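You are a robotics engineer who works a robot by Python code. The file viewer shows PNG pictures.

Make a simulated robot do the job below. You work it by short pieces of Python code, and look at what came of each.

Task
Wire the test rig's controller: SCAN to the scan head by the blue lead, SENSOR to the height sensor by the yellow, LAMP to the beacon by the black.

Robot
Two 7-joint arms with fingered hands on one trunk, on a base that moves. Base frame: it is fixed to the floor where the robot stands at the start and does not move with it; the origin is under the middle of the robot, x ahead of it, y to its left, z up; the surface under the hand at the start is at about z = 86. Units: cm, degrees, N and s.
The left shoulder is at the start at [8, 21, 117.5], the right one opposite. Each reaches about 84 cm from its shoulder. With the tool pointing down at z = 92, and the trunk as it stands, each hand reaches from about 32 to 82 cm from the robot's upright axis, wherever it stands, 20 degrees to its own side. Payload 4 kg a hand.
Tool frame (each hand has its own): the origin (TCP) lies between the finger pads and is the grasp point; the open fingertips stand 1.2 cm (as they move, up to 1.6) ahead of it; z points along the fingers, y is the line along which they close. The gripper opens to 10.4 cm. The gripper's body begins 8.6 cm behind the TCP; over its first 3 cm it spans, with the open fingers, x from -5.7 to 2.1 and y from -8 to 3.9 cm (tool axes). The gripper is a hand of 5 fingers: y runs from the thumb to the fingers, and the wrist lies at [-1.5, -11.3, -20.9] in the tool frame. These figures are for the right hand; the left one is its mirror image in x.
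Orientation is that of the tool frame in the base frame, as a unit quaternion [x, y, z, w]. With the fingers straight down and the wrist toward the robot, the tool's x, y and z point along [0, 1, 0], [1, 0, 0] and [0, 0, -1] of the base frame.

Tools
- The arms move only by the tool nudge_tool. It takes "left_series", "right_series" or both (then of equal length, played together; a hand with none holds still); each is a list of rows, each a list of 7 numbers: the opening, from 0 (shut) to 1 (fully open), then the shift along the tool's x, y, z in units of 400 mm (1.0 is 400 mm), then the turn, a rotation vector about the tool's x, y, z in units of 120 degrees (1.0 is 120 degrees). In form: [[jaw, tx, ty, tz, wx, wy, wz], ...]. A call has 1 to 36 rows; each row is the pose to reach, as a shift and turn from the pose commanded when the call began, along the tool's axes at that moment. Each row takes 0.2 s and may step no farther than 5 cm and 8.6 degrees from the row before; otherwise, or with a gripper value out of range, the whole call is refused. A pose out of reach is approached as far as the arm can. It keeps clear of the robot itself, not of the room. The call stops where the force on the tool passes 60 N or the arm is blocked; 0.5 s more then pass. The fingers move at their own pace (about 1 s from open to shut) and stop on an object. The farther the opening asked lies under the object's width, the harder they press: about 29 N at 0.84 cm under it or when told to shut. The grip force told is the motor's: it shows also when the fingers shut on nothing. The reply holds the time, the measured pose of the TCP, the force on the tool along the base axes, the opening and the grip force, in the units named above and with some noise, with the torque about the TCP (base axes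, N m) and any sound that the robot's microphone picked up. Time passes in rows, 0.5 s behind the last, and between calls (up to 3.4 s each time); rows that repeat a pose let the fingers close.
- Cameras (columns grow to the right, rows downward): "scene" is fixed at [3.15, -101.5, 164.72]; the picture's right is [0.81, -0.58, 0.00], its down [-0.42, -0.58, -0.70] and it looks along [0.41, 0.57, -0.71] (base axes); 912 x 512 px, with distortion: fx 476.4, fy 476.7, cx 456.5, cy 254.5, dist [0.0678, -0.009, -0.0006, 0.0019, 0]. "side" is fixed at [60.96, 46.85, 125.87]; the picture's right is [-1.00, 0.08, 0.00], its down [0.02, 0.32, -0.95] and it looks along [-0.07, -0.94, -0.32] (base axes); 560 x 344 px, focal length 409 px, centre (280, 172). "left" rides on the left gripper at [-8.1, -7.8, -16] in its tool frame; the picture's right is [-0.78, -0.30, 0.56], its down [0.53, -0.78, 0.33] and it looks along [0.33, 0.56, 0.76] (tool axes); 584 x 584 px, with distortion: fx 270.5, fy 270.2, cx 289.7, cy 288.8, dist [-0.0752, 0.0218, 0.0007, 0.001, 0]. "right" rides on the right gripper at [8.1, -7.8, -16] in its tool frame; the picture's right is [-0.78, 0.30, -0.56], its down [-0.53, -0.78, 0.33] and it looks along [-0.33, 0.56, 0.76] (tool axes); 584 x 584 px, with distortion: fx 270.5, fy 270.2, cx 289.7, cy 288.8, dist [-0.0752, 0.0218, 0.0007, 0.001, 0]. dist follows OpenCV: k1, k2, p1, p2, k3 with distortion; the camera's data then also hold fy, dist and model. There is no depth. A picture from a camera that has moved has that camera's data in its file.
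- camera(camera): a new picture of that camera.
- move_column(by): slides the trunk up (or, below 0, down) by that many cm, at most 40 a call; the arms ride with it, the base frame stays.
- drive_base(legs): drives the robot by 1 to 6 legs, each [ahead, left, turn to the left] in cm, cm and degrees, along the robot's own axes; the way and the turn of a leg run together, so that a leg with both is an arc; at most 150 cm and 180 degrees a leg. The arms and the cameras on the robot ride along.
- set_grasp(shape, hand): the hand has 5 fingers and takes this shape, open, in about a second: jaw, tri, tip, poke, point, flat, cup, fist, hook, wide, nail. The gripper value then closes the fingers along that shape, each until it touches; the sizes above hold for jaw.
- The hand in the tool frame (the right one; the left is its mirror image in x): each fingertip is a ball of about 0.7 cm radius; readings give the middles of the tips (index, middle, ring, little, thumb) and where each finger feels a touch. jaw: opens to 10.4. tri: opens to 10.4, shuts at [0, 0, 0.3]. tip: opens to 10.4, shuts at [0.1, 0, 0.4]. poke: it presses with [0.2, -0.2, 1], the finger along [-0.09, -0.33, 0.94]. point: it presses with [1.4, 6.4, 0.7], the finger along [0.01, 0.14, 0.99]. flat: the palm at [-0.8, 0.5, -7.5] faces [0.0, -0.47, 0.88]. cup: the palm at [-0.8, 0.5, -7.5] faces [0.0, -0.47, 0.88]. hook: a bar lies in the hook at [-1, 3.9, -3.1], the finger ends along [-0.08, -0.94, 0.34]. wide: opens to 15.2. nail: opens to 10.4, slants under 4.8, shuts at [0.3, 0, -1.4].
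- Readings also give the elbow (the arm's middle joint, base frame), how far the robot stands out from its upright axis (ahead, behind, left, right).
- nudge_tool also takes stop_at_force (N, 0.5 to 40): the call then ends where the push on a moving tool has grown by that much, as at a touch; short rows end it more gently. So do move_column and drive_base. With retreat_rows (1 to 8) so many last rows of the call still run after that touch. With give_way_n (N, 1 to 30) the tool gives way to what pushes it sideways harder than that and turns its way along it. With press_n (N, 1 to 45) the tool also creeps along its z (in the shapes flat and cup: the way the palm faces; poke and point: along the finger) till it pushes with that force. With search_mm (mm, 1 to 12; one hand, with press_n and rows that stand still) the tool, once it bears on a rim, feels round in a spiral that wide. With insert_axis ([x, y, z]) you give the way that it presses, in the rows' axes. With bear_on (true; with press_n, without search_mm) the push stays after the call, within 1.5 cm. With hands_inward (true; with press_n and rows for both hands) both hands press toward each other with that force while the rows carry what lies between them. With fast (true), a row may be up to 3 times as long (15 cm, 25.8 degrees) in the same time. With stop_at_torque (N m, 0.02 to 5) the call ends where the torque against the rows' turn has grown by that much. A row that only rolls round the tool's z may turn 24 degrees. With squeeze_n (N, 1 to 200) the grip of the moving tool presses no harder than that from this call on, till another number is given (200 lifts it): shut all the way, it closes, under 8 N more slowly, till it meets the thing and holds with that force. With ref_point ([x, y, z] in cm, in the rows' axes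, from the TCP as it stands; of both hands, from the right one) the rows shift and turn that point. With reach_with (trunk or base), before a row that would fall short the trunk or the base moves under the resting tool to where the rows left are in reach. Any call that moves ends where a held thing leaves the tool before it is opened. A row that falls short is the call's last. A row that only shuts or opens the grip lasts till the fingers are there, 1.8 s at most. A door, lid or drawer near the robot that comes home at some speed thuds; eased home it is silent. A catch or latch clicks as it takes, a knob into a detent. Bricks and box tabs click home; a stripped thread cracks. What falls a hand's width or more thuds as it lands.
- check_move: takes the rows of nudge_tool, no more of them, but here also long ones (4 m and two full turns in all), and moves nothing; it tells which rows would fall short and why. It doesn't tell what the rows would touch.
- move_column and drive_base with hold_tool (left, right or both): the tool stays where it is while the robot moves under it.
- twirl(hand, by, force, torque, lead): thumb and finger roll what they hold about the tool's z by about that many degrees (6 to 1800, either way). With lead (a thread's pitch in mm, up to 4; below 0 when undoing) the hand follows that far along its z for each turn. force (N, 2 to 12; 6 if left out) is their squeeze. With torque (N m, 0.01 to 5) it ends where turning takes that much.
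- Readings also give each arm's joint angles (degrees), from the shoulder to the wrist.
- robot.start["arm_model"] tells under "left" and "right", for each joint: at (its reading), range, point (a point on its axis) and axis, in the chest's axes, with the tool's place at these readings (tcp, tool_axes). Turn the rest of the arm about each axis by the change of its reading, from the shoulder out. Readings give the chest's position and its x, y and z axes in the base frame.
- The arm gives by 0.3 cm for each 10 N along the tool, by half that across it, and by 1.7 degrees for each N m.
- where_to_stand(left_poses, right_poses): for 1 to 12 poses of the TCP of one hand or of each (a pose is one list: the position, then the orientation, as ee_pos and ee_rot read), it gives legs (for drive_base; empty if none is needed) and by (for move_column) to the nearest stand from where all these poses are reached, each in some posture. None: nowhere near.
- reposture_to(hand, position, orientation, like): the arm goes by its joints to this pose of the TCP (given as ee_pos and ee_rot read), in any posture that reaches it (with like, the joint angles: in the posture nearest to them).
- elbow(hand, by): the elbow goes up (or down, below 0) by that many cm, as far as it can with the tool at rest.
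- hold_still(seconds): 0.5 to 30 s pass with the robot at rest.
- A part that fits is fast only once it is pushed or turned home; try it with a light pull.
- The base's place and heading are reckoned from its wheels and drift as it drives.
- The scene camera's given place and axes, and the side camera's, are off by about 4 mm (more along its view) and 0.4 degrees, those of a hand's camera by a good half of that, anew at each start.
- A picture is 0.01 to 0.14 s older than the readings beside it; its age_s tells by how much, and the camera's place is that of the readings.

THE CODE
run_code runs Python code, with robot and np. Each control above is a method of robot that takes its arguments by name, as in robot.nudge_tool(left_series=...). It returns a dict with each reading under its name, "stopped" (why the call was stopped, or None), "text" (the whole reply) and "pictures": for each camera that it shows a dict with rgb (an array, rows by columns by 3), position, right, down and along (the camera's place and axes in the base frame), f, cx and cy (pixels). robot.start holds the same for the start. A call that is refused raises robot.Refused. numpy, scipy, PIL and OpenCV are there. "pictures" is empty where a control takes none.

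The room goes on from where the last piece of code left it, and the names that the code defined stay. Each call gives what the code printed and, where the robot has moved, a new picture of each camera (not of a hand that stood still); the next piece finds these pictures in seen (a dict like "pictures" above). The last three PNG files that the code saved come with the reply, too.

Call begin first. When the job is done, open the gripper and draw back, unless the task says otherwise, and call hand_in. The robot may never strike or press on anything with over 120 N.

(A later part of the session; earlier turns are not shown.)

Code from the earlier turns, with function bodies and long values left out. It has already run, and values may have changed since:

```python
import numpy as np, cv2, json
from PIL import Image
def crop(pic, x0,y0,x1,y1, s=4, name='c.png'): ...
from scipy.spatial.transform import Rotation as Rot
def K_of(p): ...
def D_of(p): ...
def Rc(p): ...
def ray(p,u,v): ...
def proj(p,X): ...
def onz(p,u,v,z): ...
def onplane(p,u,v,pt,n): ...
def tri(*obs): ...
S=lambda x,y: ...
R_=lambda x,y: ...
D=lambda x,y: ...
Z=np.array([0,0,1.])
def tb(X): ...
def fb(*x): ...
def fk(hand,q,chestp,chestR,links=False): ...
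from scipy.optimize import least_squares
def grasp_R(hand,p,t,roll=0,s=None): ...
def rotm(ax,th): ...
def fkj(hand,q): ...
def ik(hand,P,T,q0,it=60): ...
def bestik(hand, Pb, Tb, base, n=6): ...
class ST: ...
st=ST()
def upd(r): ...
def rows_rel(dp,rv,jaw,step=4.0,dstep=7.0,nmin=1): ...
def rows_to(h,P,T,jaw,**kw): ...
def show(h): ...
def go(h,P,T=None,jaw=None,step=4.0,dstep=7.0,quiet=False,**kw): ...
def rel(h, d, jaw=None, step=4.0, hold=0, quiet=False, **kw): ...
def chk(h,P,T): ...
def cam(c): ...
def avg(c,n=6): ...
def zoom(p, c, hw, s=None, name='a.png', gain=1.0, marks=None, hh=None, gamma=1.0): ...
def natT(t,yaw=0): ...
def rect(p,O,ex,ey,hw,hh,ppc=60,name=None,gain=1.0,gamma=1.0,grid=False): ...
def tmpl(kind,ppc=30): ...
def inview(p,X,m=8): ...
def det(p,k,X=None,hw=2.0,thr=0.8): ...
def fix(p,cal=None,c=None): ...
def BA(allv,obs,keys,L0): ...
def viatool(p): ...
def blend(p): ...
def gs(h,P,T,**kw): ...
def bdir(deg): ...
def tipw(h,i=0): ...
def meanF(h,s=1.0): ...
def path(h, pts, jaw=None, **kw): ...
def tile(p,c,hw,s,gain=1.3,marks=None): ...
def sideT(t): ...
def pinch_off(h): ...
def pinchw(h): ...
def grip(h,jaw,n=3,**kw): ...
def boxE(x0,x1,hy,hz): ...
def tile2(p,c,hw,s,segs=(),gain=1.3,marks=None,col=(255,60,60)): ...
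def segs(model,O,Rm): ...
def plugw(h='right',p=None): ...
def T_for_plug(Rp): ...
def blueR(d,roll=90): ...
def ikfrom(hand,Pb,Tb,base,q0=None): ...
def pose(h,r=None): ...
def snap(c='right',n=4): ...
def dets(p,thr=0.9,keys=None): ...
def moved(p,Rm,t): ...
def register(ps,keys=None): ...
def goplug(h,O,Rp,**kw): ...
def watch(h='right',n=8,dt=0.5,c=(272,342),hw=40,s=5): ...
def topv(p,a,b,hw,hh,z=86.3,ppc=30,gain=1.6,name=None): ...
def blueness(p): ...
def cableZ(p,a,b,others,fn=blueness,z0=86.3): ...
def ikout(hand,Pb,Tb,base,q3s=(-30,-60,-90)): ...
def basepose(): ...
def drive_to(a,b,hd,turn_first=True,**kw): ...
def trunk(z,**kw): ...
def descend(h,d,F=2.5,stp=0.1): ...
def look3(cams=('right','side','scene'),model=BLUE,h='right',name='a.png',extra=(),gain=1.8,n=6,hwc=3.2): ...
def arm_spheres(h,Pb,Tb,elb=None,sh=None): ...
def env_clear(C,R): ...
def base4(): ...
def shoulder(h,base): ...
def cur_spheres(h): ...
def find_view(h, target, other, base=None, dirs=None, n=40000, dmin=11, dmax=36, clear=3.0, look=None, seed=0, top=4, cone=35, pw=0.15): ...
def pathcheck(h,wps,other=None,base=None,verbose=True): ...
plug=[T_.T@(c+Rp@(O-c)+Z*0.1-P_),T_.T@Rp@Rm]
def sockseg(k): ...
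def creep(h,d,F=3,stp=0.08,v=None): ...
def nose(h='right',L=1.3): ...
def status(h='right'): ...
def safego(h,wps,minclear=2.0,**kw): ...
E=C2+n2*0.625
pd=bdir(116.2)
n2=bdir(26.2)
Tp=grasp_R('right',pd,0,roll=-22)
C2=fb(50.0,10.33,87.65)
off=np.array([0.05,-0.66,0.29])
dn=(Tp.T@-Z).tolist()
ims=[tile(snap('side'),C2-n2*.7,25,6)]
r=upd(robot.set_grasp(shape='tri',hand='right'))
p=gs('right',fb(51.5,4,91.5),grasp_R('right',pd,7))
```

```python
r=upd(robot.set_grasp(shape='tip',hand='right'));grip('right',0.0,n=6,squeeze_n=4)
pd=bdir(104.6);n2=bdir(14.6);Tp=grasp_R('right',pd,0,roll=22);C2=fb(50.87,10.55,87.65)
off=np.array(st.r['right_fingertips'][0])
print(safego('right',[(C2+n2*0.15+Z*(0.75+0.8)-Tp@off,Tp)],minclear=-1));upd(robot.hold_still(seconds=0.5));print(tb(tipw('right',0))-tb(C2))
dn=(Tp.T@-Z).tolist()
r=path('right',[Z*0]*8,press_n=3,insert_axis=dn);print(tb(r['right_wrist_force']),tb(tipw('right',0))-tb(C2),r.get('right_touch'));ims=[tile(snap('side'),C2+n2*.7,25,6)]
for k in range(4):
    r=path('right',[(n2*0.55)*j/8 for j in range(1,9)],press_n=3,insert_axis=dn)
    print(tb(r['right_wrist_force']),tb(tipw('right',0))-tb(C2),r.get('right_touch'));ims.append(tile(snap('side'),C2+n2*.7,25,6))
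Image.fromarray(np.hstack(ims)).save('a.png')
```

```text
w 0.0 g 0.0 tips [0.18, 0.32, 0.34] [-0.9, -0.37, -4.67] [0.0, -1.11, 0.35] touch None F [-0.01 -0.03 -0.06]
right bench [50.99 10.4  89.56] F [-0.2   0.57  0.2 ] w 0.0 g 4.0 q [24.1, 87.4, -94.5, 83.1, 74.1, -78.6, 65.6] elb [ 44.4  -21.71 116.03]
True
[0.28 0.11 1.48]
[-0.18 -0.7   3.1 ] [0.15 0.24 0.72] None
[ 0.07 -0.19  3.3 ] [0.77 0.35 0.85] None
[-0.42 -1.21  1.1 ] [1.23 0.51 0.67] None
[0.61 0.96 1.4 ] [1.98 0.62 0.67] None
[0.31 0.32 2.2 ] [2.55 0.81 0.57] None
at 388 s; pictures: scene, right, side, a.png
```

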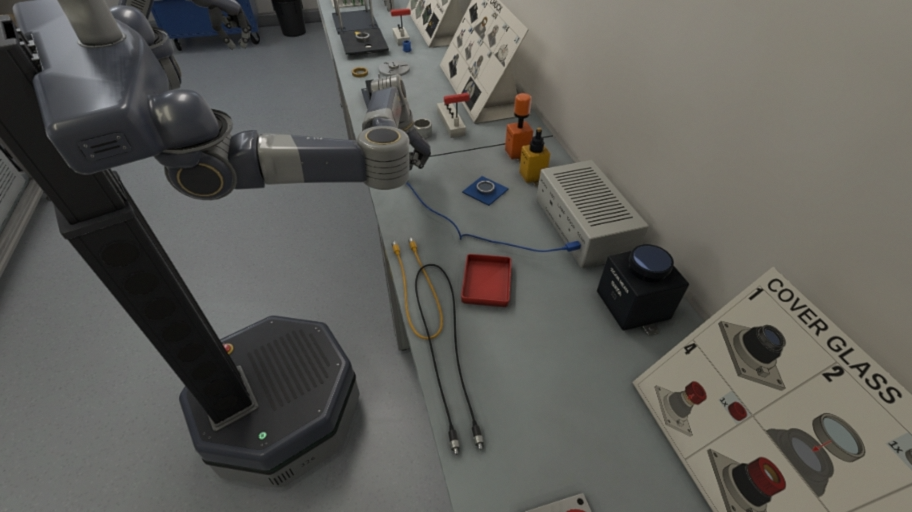

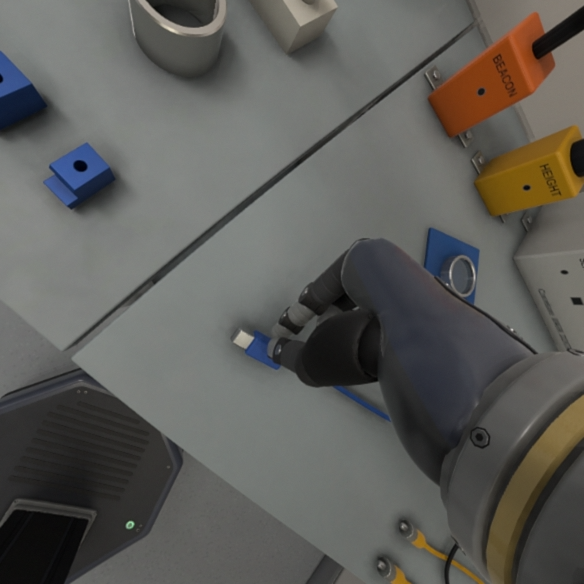

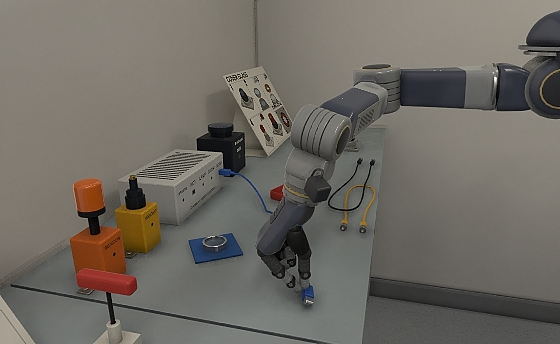

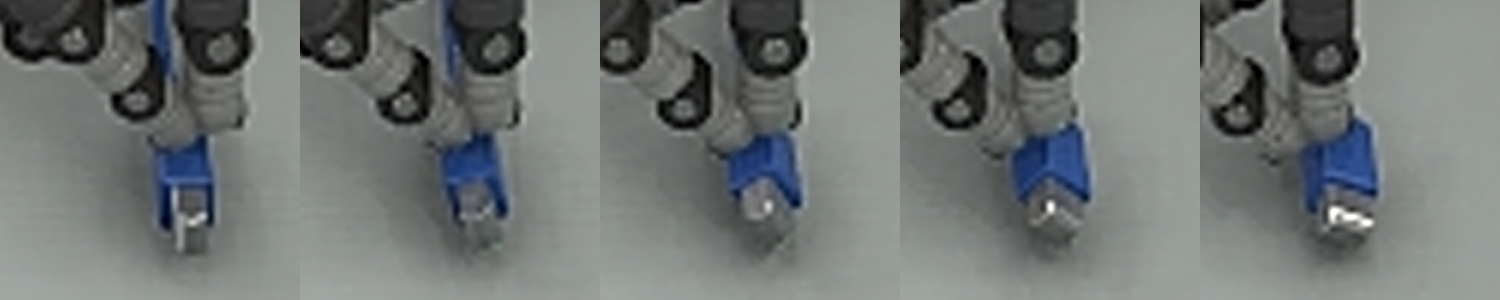

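```python
ims=[]
r=path('right',[(n2*0.6)*j/8 for j in range(1,9)]+[n2*0.6]*6,press_n=3,insert_axis=dn);print(tb(r['right_wrist_force']),tb(tipw('right',4))-tb(C2));ims.append(tile(snap('side'),C2+n2*1.4,25,6))
print(meanF('right',8))
for dz in(0.25,0.3,0.4):
    rel('right',[0,0,dz],step=0.05,quiet=True);print(meanF('right',1));ims.append(tile(snap('side'),C2+n2*1.4,25,6))
Image.fromarray(np.hstack(ims)).save('a.png')
```

```text
[-1.57 -0.66  2.3 ] [2.1  0.5  0.49]
[-0.33  0.07  1.99]
[ 0.09  0.13 -0.2 ]
[ 0.08 -0.1  -0.15]
[-0.13  0.26  0.33]
at 406 s; pictures: scene, right, side, a.png
```

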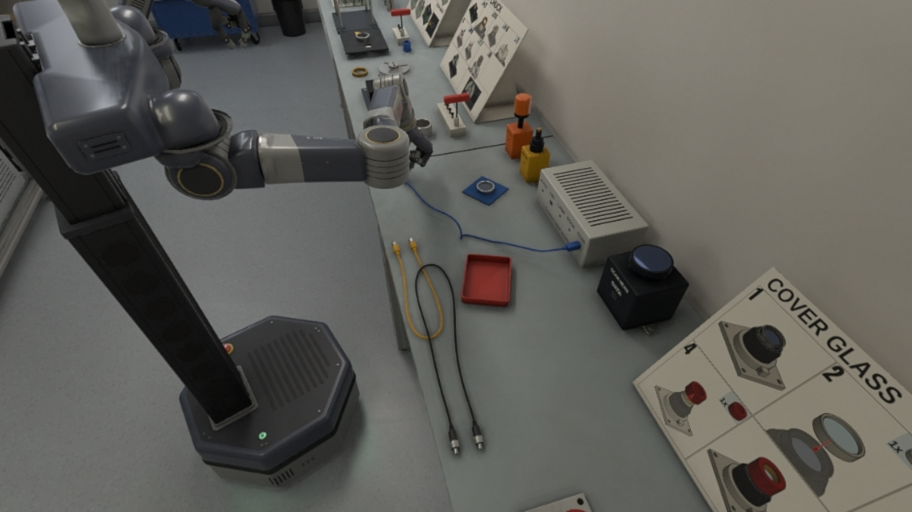

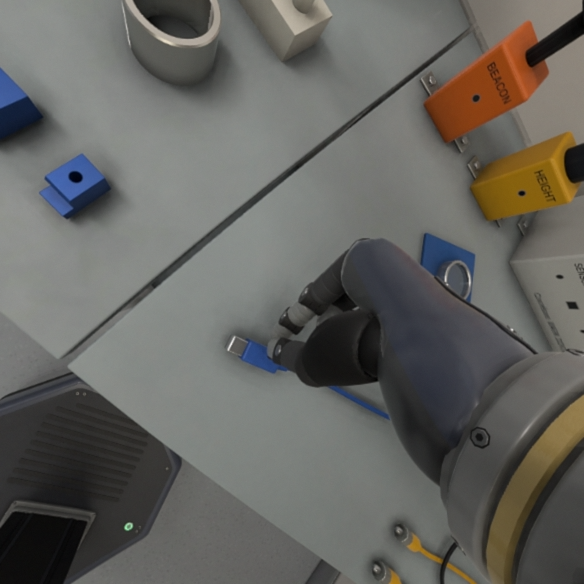

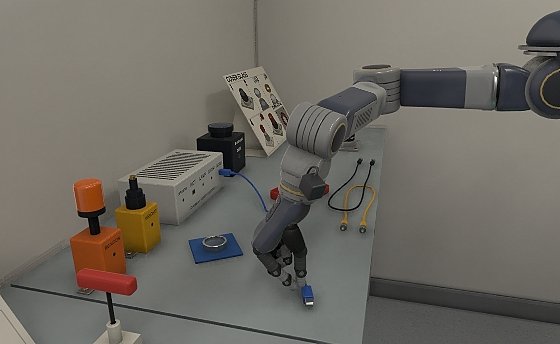

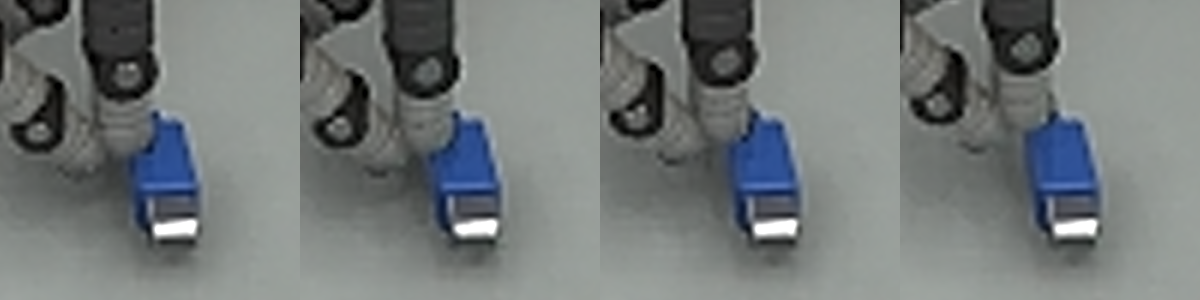

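```python
rel('right',[0,0,4],step=0.8,quiet=True)
go('right',fb(54,3,94),grasp_R('right',pd,9),quiet=True)
r=upd(robot.set_grasp(shape='tri',hand='right'));grip('right',0.27,n=5,squeeze_n=16)
p=gs('right',fb(54,4.5,91.5),grasp_R('right',pd,9));topv(p,52,11,5,5,z=87.3,ppc=90,name='b.png');
```

```text
w 2.62 g 0.0 tips [0.77, 2.11, 0.39] [-0.96, 2.16, 0.4] [0.05, -2.31, 0.22] touch None F [-0.17 -0.07 -0.1 ]
right bench [54.15  4.51 91.58] F [-0.31 -0.32  0.4 ] w 2.62 g 0.1 q [47.0, 83.3, -95.9, 106.0, 49.0, -64.9, 75.9] elb [ 39.67 -32.73 113.66]
at 414 s; pictures: scene, right, side, b.png
```

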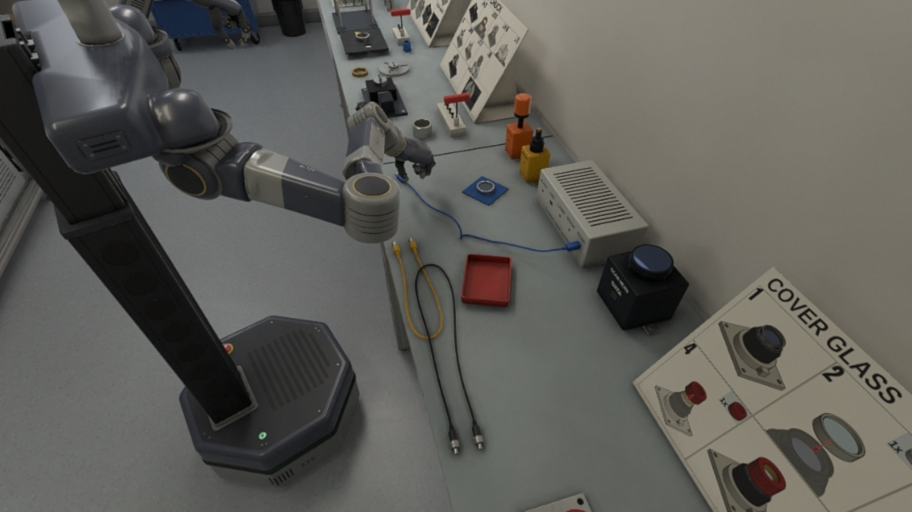

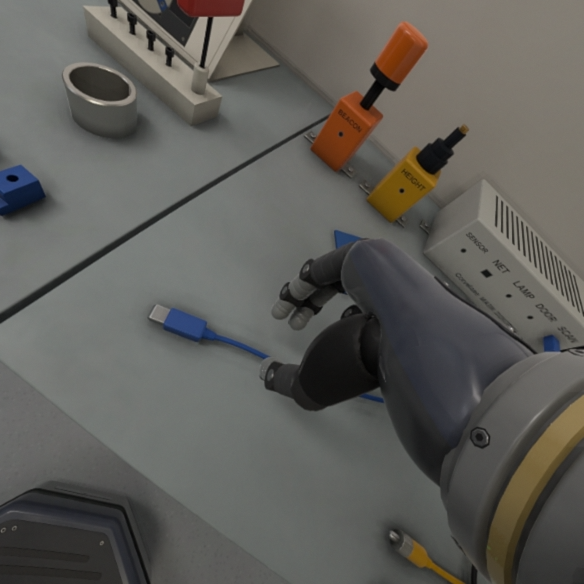

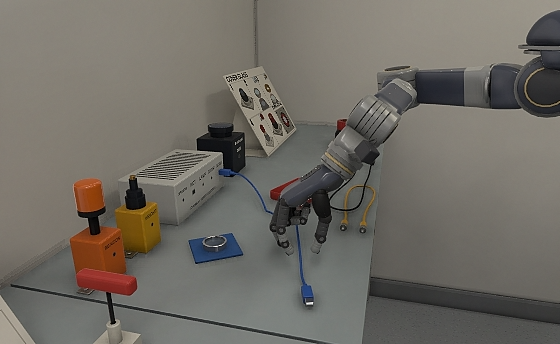

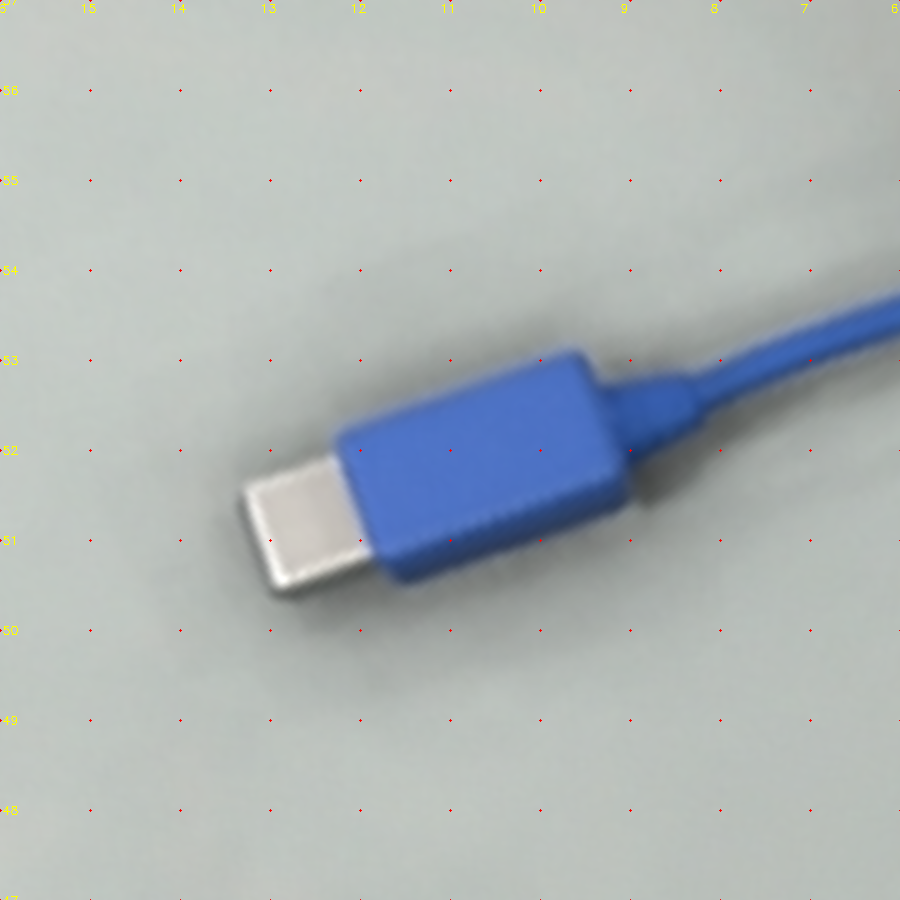

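```python
BLUE=boxE(-2.9,0,.61,.78)+boxE(0,1.25,.41,.59)
def pick(h,Cb,pd,back,tilt,Ofront,Rg,model,open_=0.25,press=2.0,sq=16,lift=1.5):
    global plug
    Tp=grasp_R(h,pd,tilt);G=Cb-pd*back;G[2]=86.85;po=np.array([0,0,0.38])
    st.jaw[h]=open_;go(h,G+Z*2.0-Tp@po,Tp,quiet=True);upd(robot.hold_still(seconds=0.5))
    e=G+Z*2.0-Tp@po-pose(h)[0];print('err',tb(e))
    path(h,[(e*[.5,.5,0]-Z*1.55)*k/10 for k in range(1,11)],stop_at_force=2.5)
    dn=(Tp.T@-Z).tolist()
    grip(h,open_,n=6,press_n=press,insert_axis=dn);show(h);p0=snap(h)
    grip(h,0,n=8,press_n=press,insert_axis=dn,squeeze_n=6)
    grip(h,0,n=4,squeeze_n=sq);p1=snap(h)
    P_,T_=pose(h);plug=[T_.T@(Ofront-P_),T_.T@Rg];print(plug[0])
    rel(h,[0,0,lift],step=0.3,quiet=True);print(meanF(h,1.5),st.r[h+'_fingertips'],st.r.get(h+'_touch'));p2=snap(h)
    Image.fromarray(np.hstack([tile2(p0,Ofront,45,6,segs(model,Ofront,Rg),gain=1.7),tile2(p1,Ofront,45,6,segs(model,Ofront,Rg),gain=1.7),tile2(p2,plugw(h)[0],45,6,segs(model,*plugw(h)),gain=1.7)])).save('b.png')
pd=bdir(109.1);Cb=fb(51.95,10.665,86.66)
pick('right',Cb,pd,0.22,9,Cb+pd*1.45,blueR(pd,90),BLUE,open_=0.26)
ps=look3(('right','side'))
```

```text
err [ 0.19 -0.17 -0.02]
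w 2.66 g 0.1 tips [0.77, 2.11, 0.39] [-0.91, 2.03, 0.2] [0.05, -2.31, 0.22] touch [None, [-1.32, 1.81, 1.19], None, None, None] F [0.39 0.04 1.01]
right bench [52.01 10.34 87.44] F [ 0.35 -0.09  4.3 ] w 2.66 g 0.1 q [37.2, 79.0, -99.8, 101.4, 42.9, -62.7, 79.4] elb [ 41.9  -27.91 111.11]
w 1.16 g 5.6 tips [1.0, 1.32, 0.37] [-0.91, 1.24, 0.43] [-0.08, -1.41, 0.3] touch [[0.96, 0.84, 0.42], [-1.11, 1.02, 0.63], None, None, [-0.01, -0.83, 0.31]] F [0.26 0.36 1.85]
w 1.04 g 16.4 tips [1.0, 1.32, 0.37] [-0.85, 1.27, 0.3] [0.0, -1.29, 0.28] touch [[0.86, 0.8, 0.4], [-0.87, 0.91, 0.39], None, None, [0.02, -0.78, 0.35]] F [0.12 0.33 1.96]
[1.77 0.04 1.04]
[ 0.07 -0.2  -0.21] [[0.9, 1.19, 0.44], [-0.95, 1.33, 0.32], [-2.53, -0.46, -6.62], [-3.65, -0.57, -7.05], [0.0, -1.29, 0.28]] [[0.94, 0.8, 0.34], [-0.83, 0.93, 0.34], None, None, [0.02, -0.8, 0.31]]
at 425 s; pictures: scene, right, side, b.png, a.png
```

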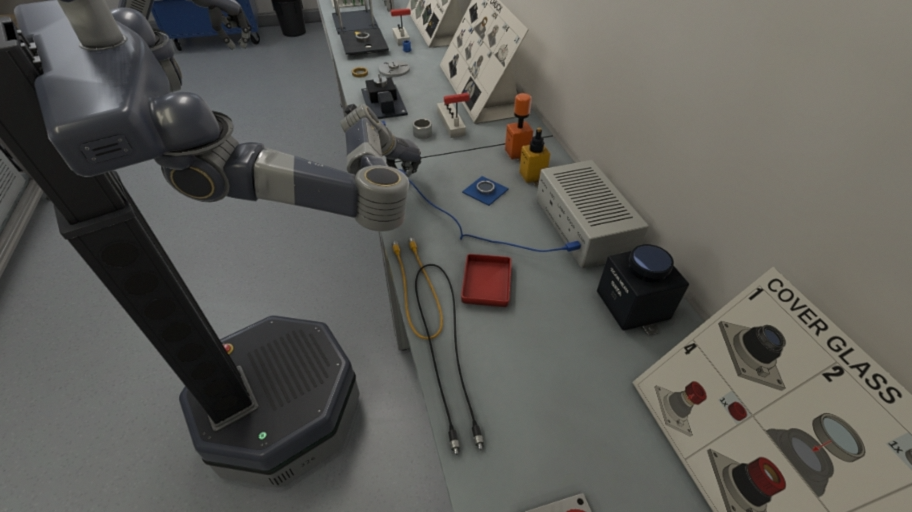

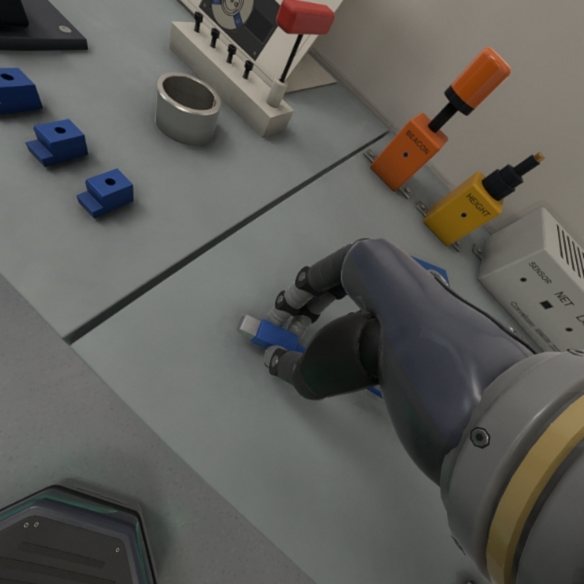

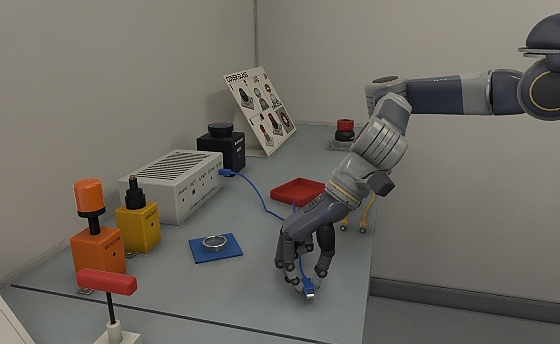

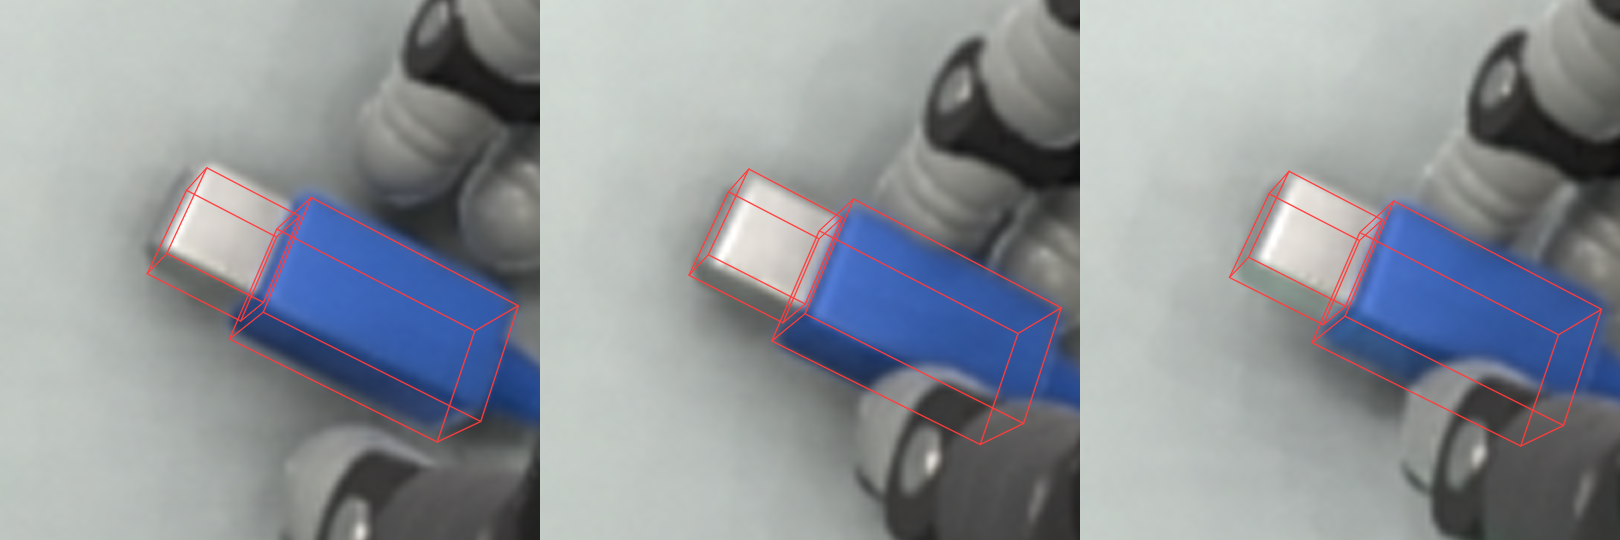

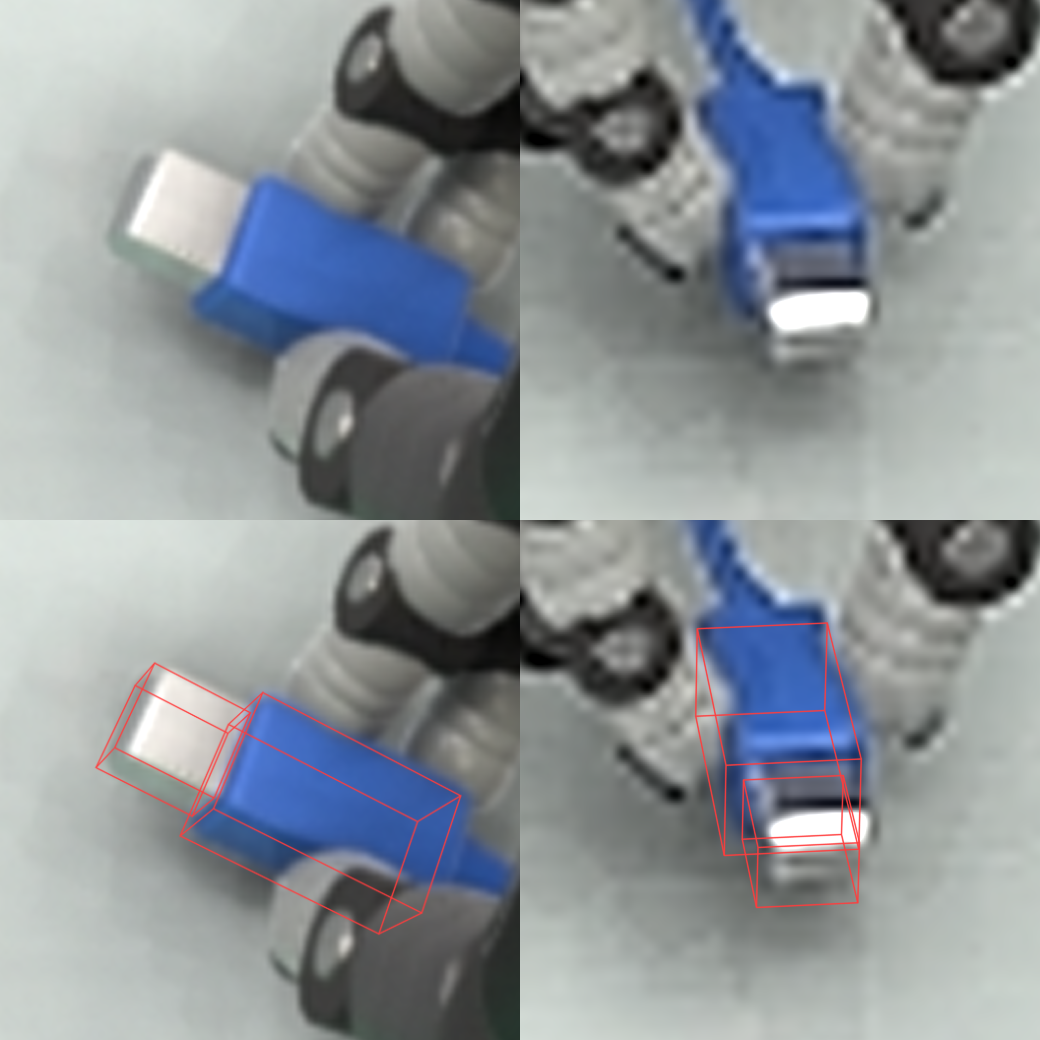

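```python
goplug('right',fb(54,8,97),blueR(bdir(80),90),step=1.5,dstep=4)
O,Rm=plugw();vs=find_view('left',tb(O),cur_spheres('right'),dirs=tb(bdir(80+55))+Z*0.1,dmax=25,cone=20,top=4)
for Pv,Tv in vs: pathcheck('left',[(fb(35,35,112),natT(10,-20)),(Pv+fb(-6,8,3),Tv),(Pv,Tv)])
```

```text
right bench [53.52  6.06 97.81] F [ 0.28  0.1  -0.1 ] w 1.03 g 16.2 q [34.7, 89.3, -85.8, 105.0, 52.5, -91.4, 100.1] elb [ 42.84 -27.22 116.33]
   err 0.14 cm 0.3 deg
d 11.3 cam [45. 15. 99.] tcp [64. 15. 95.] z [ 0.68  0.05 -0.73] q [ 20.  70. -87.  74.  47. -19. -10.] clear 4.4 5.1
d 11.1 cam [47. 16. 98.] tcp [65. 15. 93.] z [ 0.63  0.07 -0.77] q [ 16.  73. -86.  65.  73. -23. -40.] clear 4.0 5.5
d 11.3 cam [46. 16. 99.] tcp [ 65.  11. 100.] z [ 0.83 -0.14 -0.54] q [  17.   86. -107.   69.   51.   10.   -5.] clear 5.0 3.0
d 11.7 cam [45. 16. 99.] tcp [64. 19. 98.] z [ 0.77  0.24 -0.59] q [ 23.  67. -83.  81.  12. -27.  10.] clear 3.3 5.4
to [ 35.  35. 112.] env 17.7 (0, 'left_items') arm 19.1 margin 12 err 0.00 q [ 69.  84. -52. 110.  96. -81.   2.]
to [58. 23. 98.] env 1.1 (0, 'left_items') arm 8.2 margin 36 err 0.00 q [ 38.  62. -77.  89.  63. -30. -36.]
to [64. 15. 95.] env 1.6 (3, 'left_items') arm 5.1 margin 61 err 0.00 q [ 18.  61. -73.  74.  49. -26. -27.]
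to [ 35.  35. 112.] env 17.7 (0, 'left_items') arm 19.1 margin 12 err 0.00 q [ 69.  84. -52. 110.  96. -81.   2.]
to [59. 23. 96.] env -0.1 (0, 'left_items') arm 8.9 margin 37 err 0.00 q [ 34.  65. -75.  81.  73. -37. -51.]
to [65. 15. 93.] env 0.5 (3, 'left_items') arm 5.5 margin 59 err 0.00 q [ 15.  65. -73.  65.  67. -30. -46.]
to [ 35.  35. 112.] env 17.7 (0, 'left_items') arm 19.1 margin 12 err 0.00 q [ 69.  84. -52. 110.  96. -81.   2.]
to [ 59.  19. 103.] env 4.9 (0, 'thandle') arm 4.8 margin 35 err 0.00 q [ 33.  57. -66.  84.  93. -33. -83.]
to [ 65.  11. 100.] env 4.7 (9, 'left_items') arm 3.0 margin 65 err 0.00 q [ 15.  59. -63.  69.  91. -24. -85.]
to [ 35.  35. 112.] env 17.7 (0, 'left_items') arm 19.1 margin 12 err 0.00 q [ 69.  84. -52. 110.  96. -81.   2.]
to [ 58.  27. 101.] env 2.9 (0, 'thandle') arm 8.8 margin 35 err 0.00 q [ 42.  62. -78.  95.  34. -29. -18.]
to [64. 19. 98.] env 0.3 (0, 'thandle') arm 5.4 margin 55 err 0.00 q [ 20.  56. -69.  81.  19. -30. -11.]
at 427 s; pictures: scene, right, side
```

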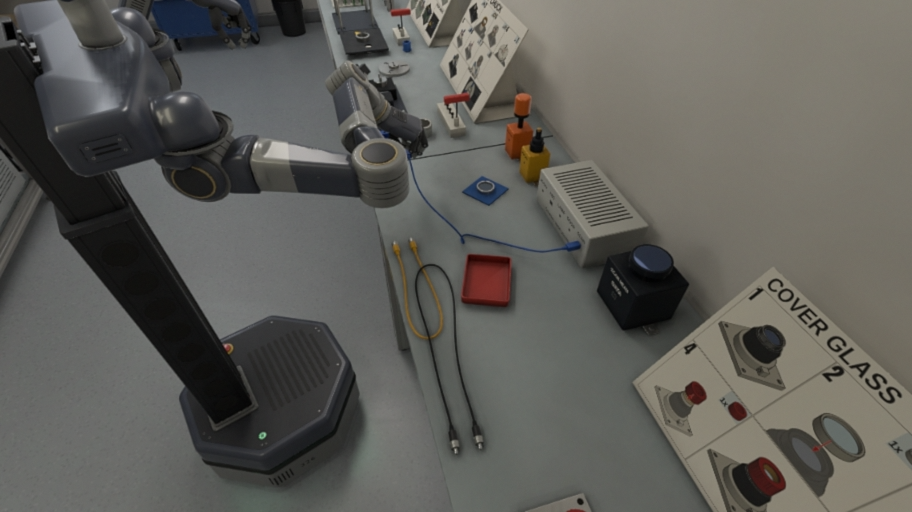

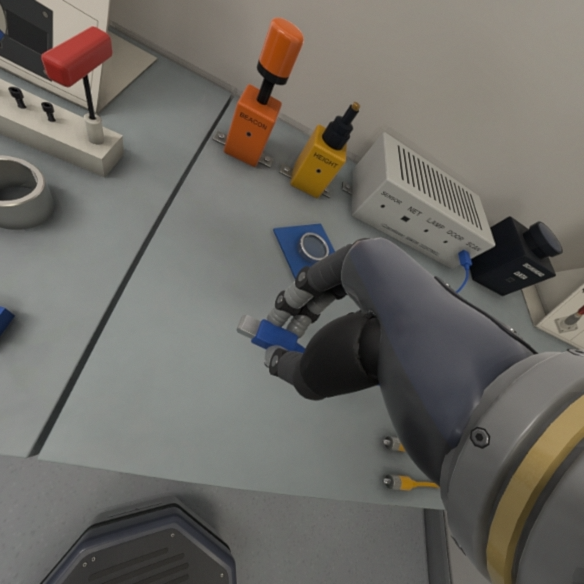

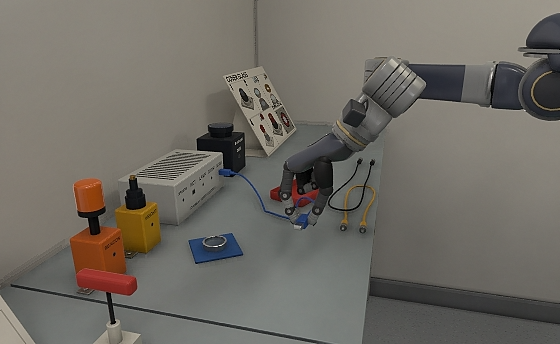

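```python
sh_=fb(0,-8,5);rel('right',[0,-8,5],step=1.5,quiet=True)
Pv,Tv=vs[0];Pv=Pv+sh_+fb(-1,1,0)
ok=safego('left',[(fb(38,32,114),natT(20,-10)),(Pv+fb(-6,9,3),Tv),(Pv,Tv)])
if ok:
    upd(robot.hold_still(seconds=0.5));ps=look3(('right','left'),gain=1.6)
    zr=zoom(ps[0],(272,338),40,s=12,name='b.png',gain=1.5);zl=zoom(ps[1],plugw()[0]-plugw()[1][:,0]*0.5,80,s=6,name='c.png',gain=1.8)
```

```text
left bench [63.24  7.56 99.68] F [ 0.36 -0.4   0.5 ] w 1.22 g 0.0 q [10.0, 65.8, -71.9, 79.3, 34.2, -34.9, -6.0] elb [ 23.98  37.65 103.86]
b.png origin 232 298 scale 12
c.png origin 252 68 scale 6
at 434 s; pictures: scene, right, left, side, a.png, b.png, c.png
```

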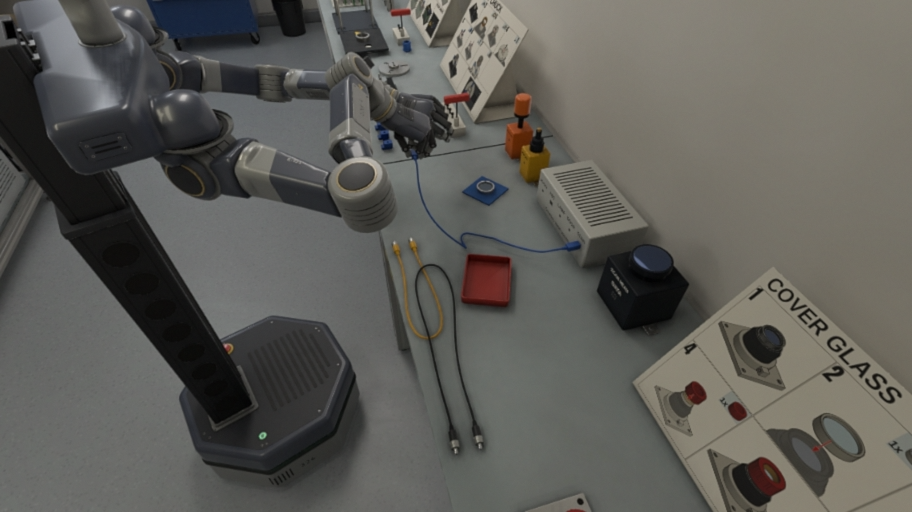

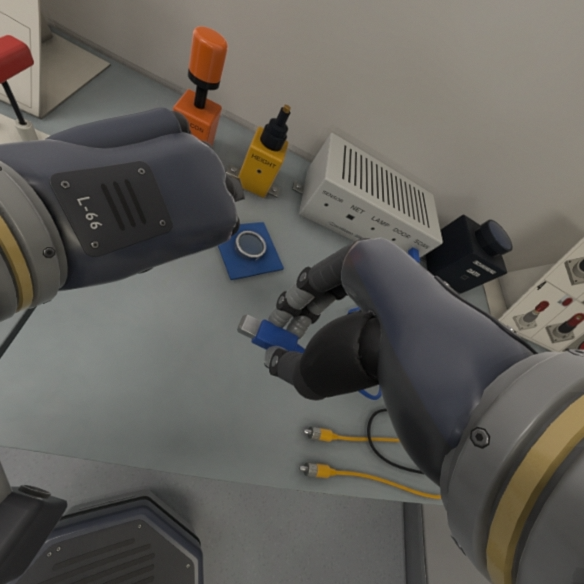

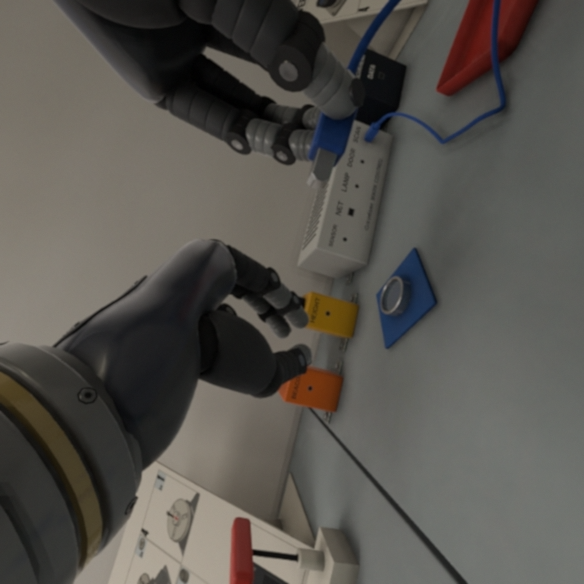

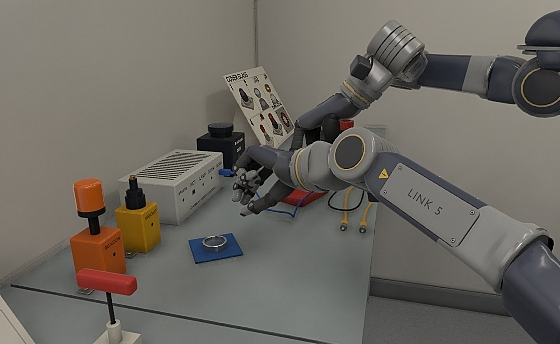

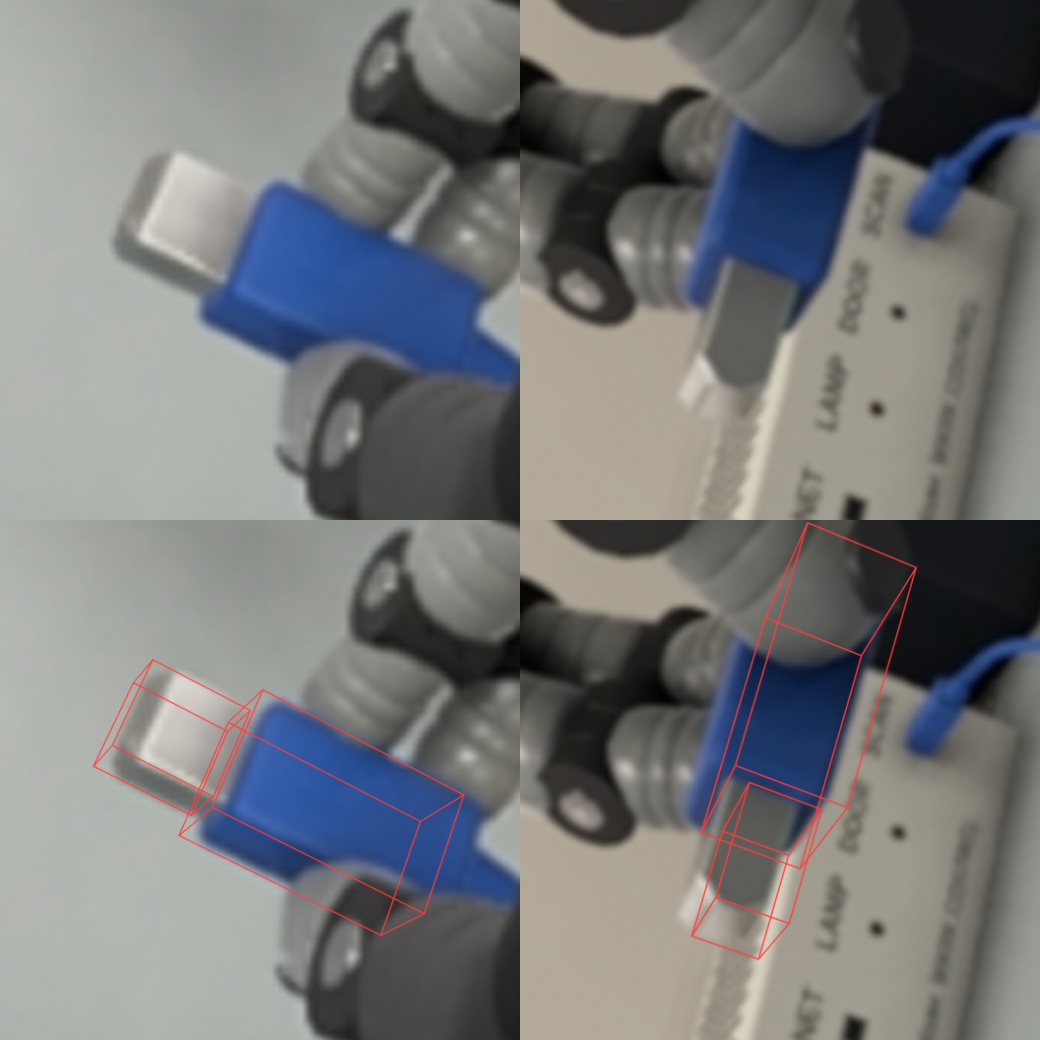

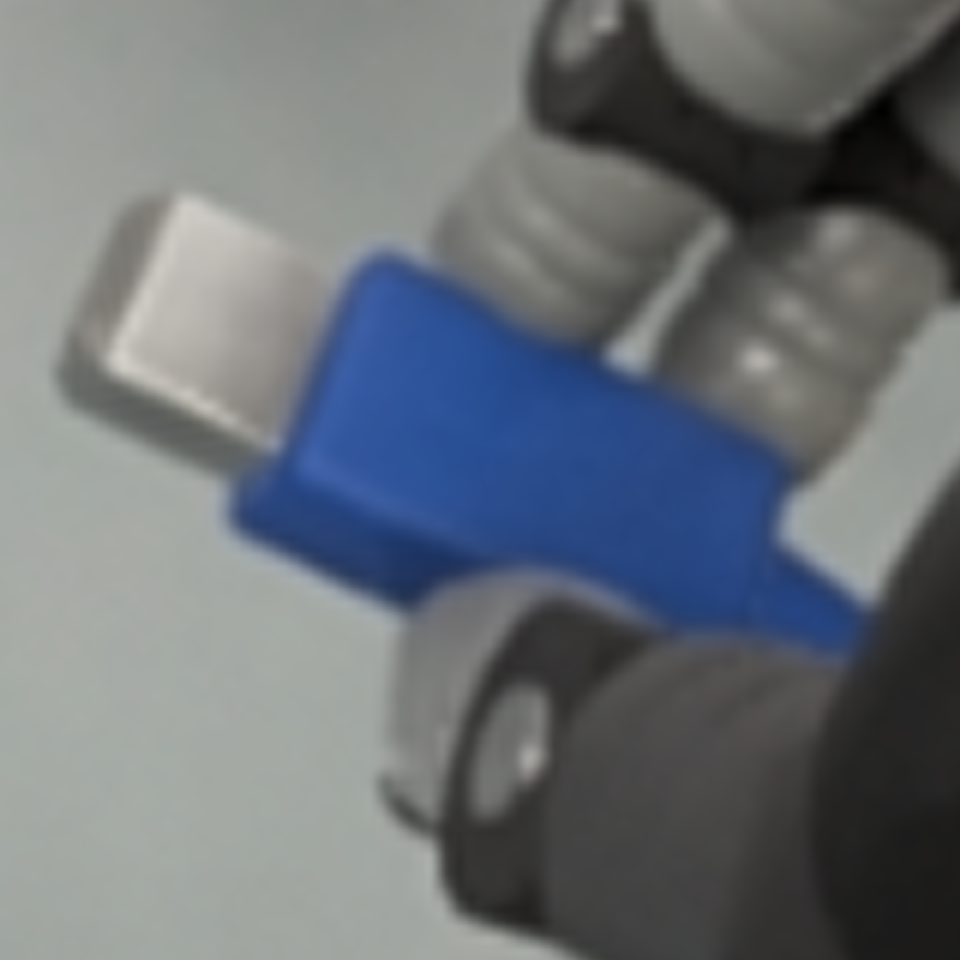

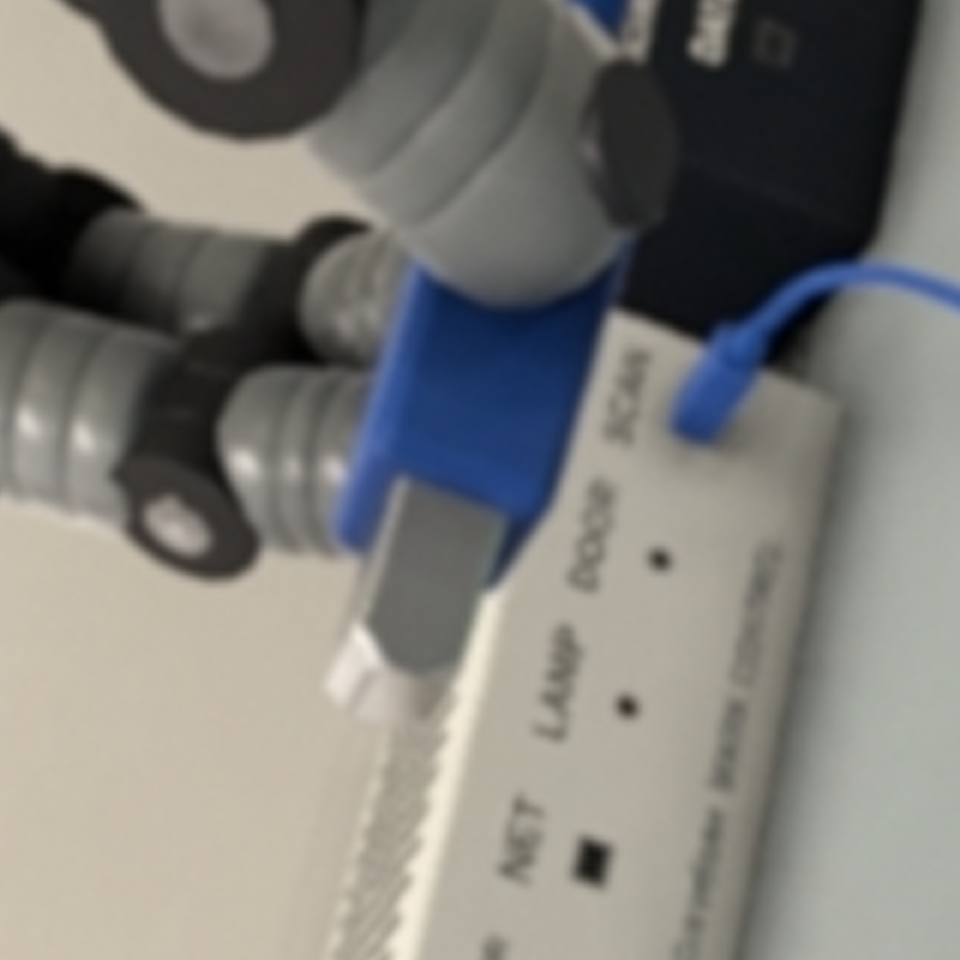

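```python
def fitplug(h,obsP,obsL=(),prior=(1,10)):
    # obsP: (model point,(p,u,v)); obsL: (point a, point b,(p,u,v)) pixel lies on that line
    global plug
    P,T=pose(h);p0,R0=plug
    def mk(x): return p0+x[:3],R0@Rot.from_rotvec(np.radians(x[3:])).as_matrix()
    def res(x):
        o,Rm=mk(x);O=P+T@o;Rw=T@Rm;r=[]
        for m,(p,u,v) in obsP: r+=list(proj(p,O+Rw@np.array(m))-[u,v])
        for a,b,(p,u,v) in obsL:
            A=proj(p,O+Rw@np.array(a));Bq=proj(p,O+Rw@np.array(b));d=(Bq-A)/np.linalg.norm(Bq-A);r.append(d[0]*(v-A[1])-d[1]*(u-A[0]))
        return np.r_[r,x[:3]/prior[0],x[3:]/prior[1]]
    s=least_squares(res,np.zeros(6),loss='soft_l1');plug=list(mk(s.x));print('delta',s.x,'rms',res(s.x)[:-6].std(),'\n',plug[0],plug[1][:,0],plug[1][:,1])
fitplug('right',[((1,.41,.59),zr(180,192)),((1,.41,-.59),zr(108,355)),((1.25,-.18,-.59),zr(55,372)),((0,.61,.78),zr(375,242)),((0,.61,-.78),zr(288,468)),((0,-.61,-.78),zr(222,515)),((-2.9,.61,.78),zr(797,462)),
 ((0,.41,-.59),zl(403,476)),((0,-.41,-.59),zl(507,513)),((1,.41,-.59),zl(361,622)),((1,-.41,-.59),zl(463,655)),((1.25,0,-.59),zl(416,672)),((0,.61,.78),zl(332,540)),((0,-.61,-.78),zl(548,505)),((1,.41,.59),zl(326,680))],
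 [((0,.61,.78),(-2.9,.61,.78),zl(415,255)),((0,-.61,-.78),(-2.9,-.61,-.78),zl(632,235)),((0,-.61,-.78),(-2.9,-.61,-.78),zr(405,612))])
ps=look3(('right','left'),gain=1.6);Rref=ps[0]
```

```text
delta [ 0.03 -0.03 -0.24 -1.36 -2.49 -1.03] rms 1.0540353383713776 
 [1.81 0.01 0.8 ] [0.98 0.04 0.17] [ 0.17 -0.02 -0.98]
at 434 s; pictures: a.png
```

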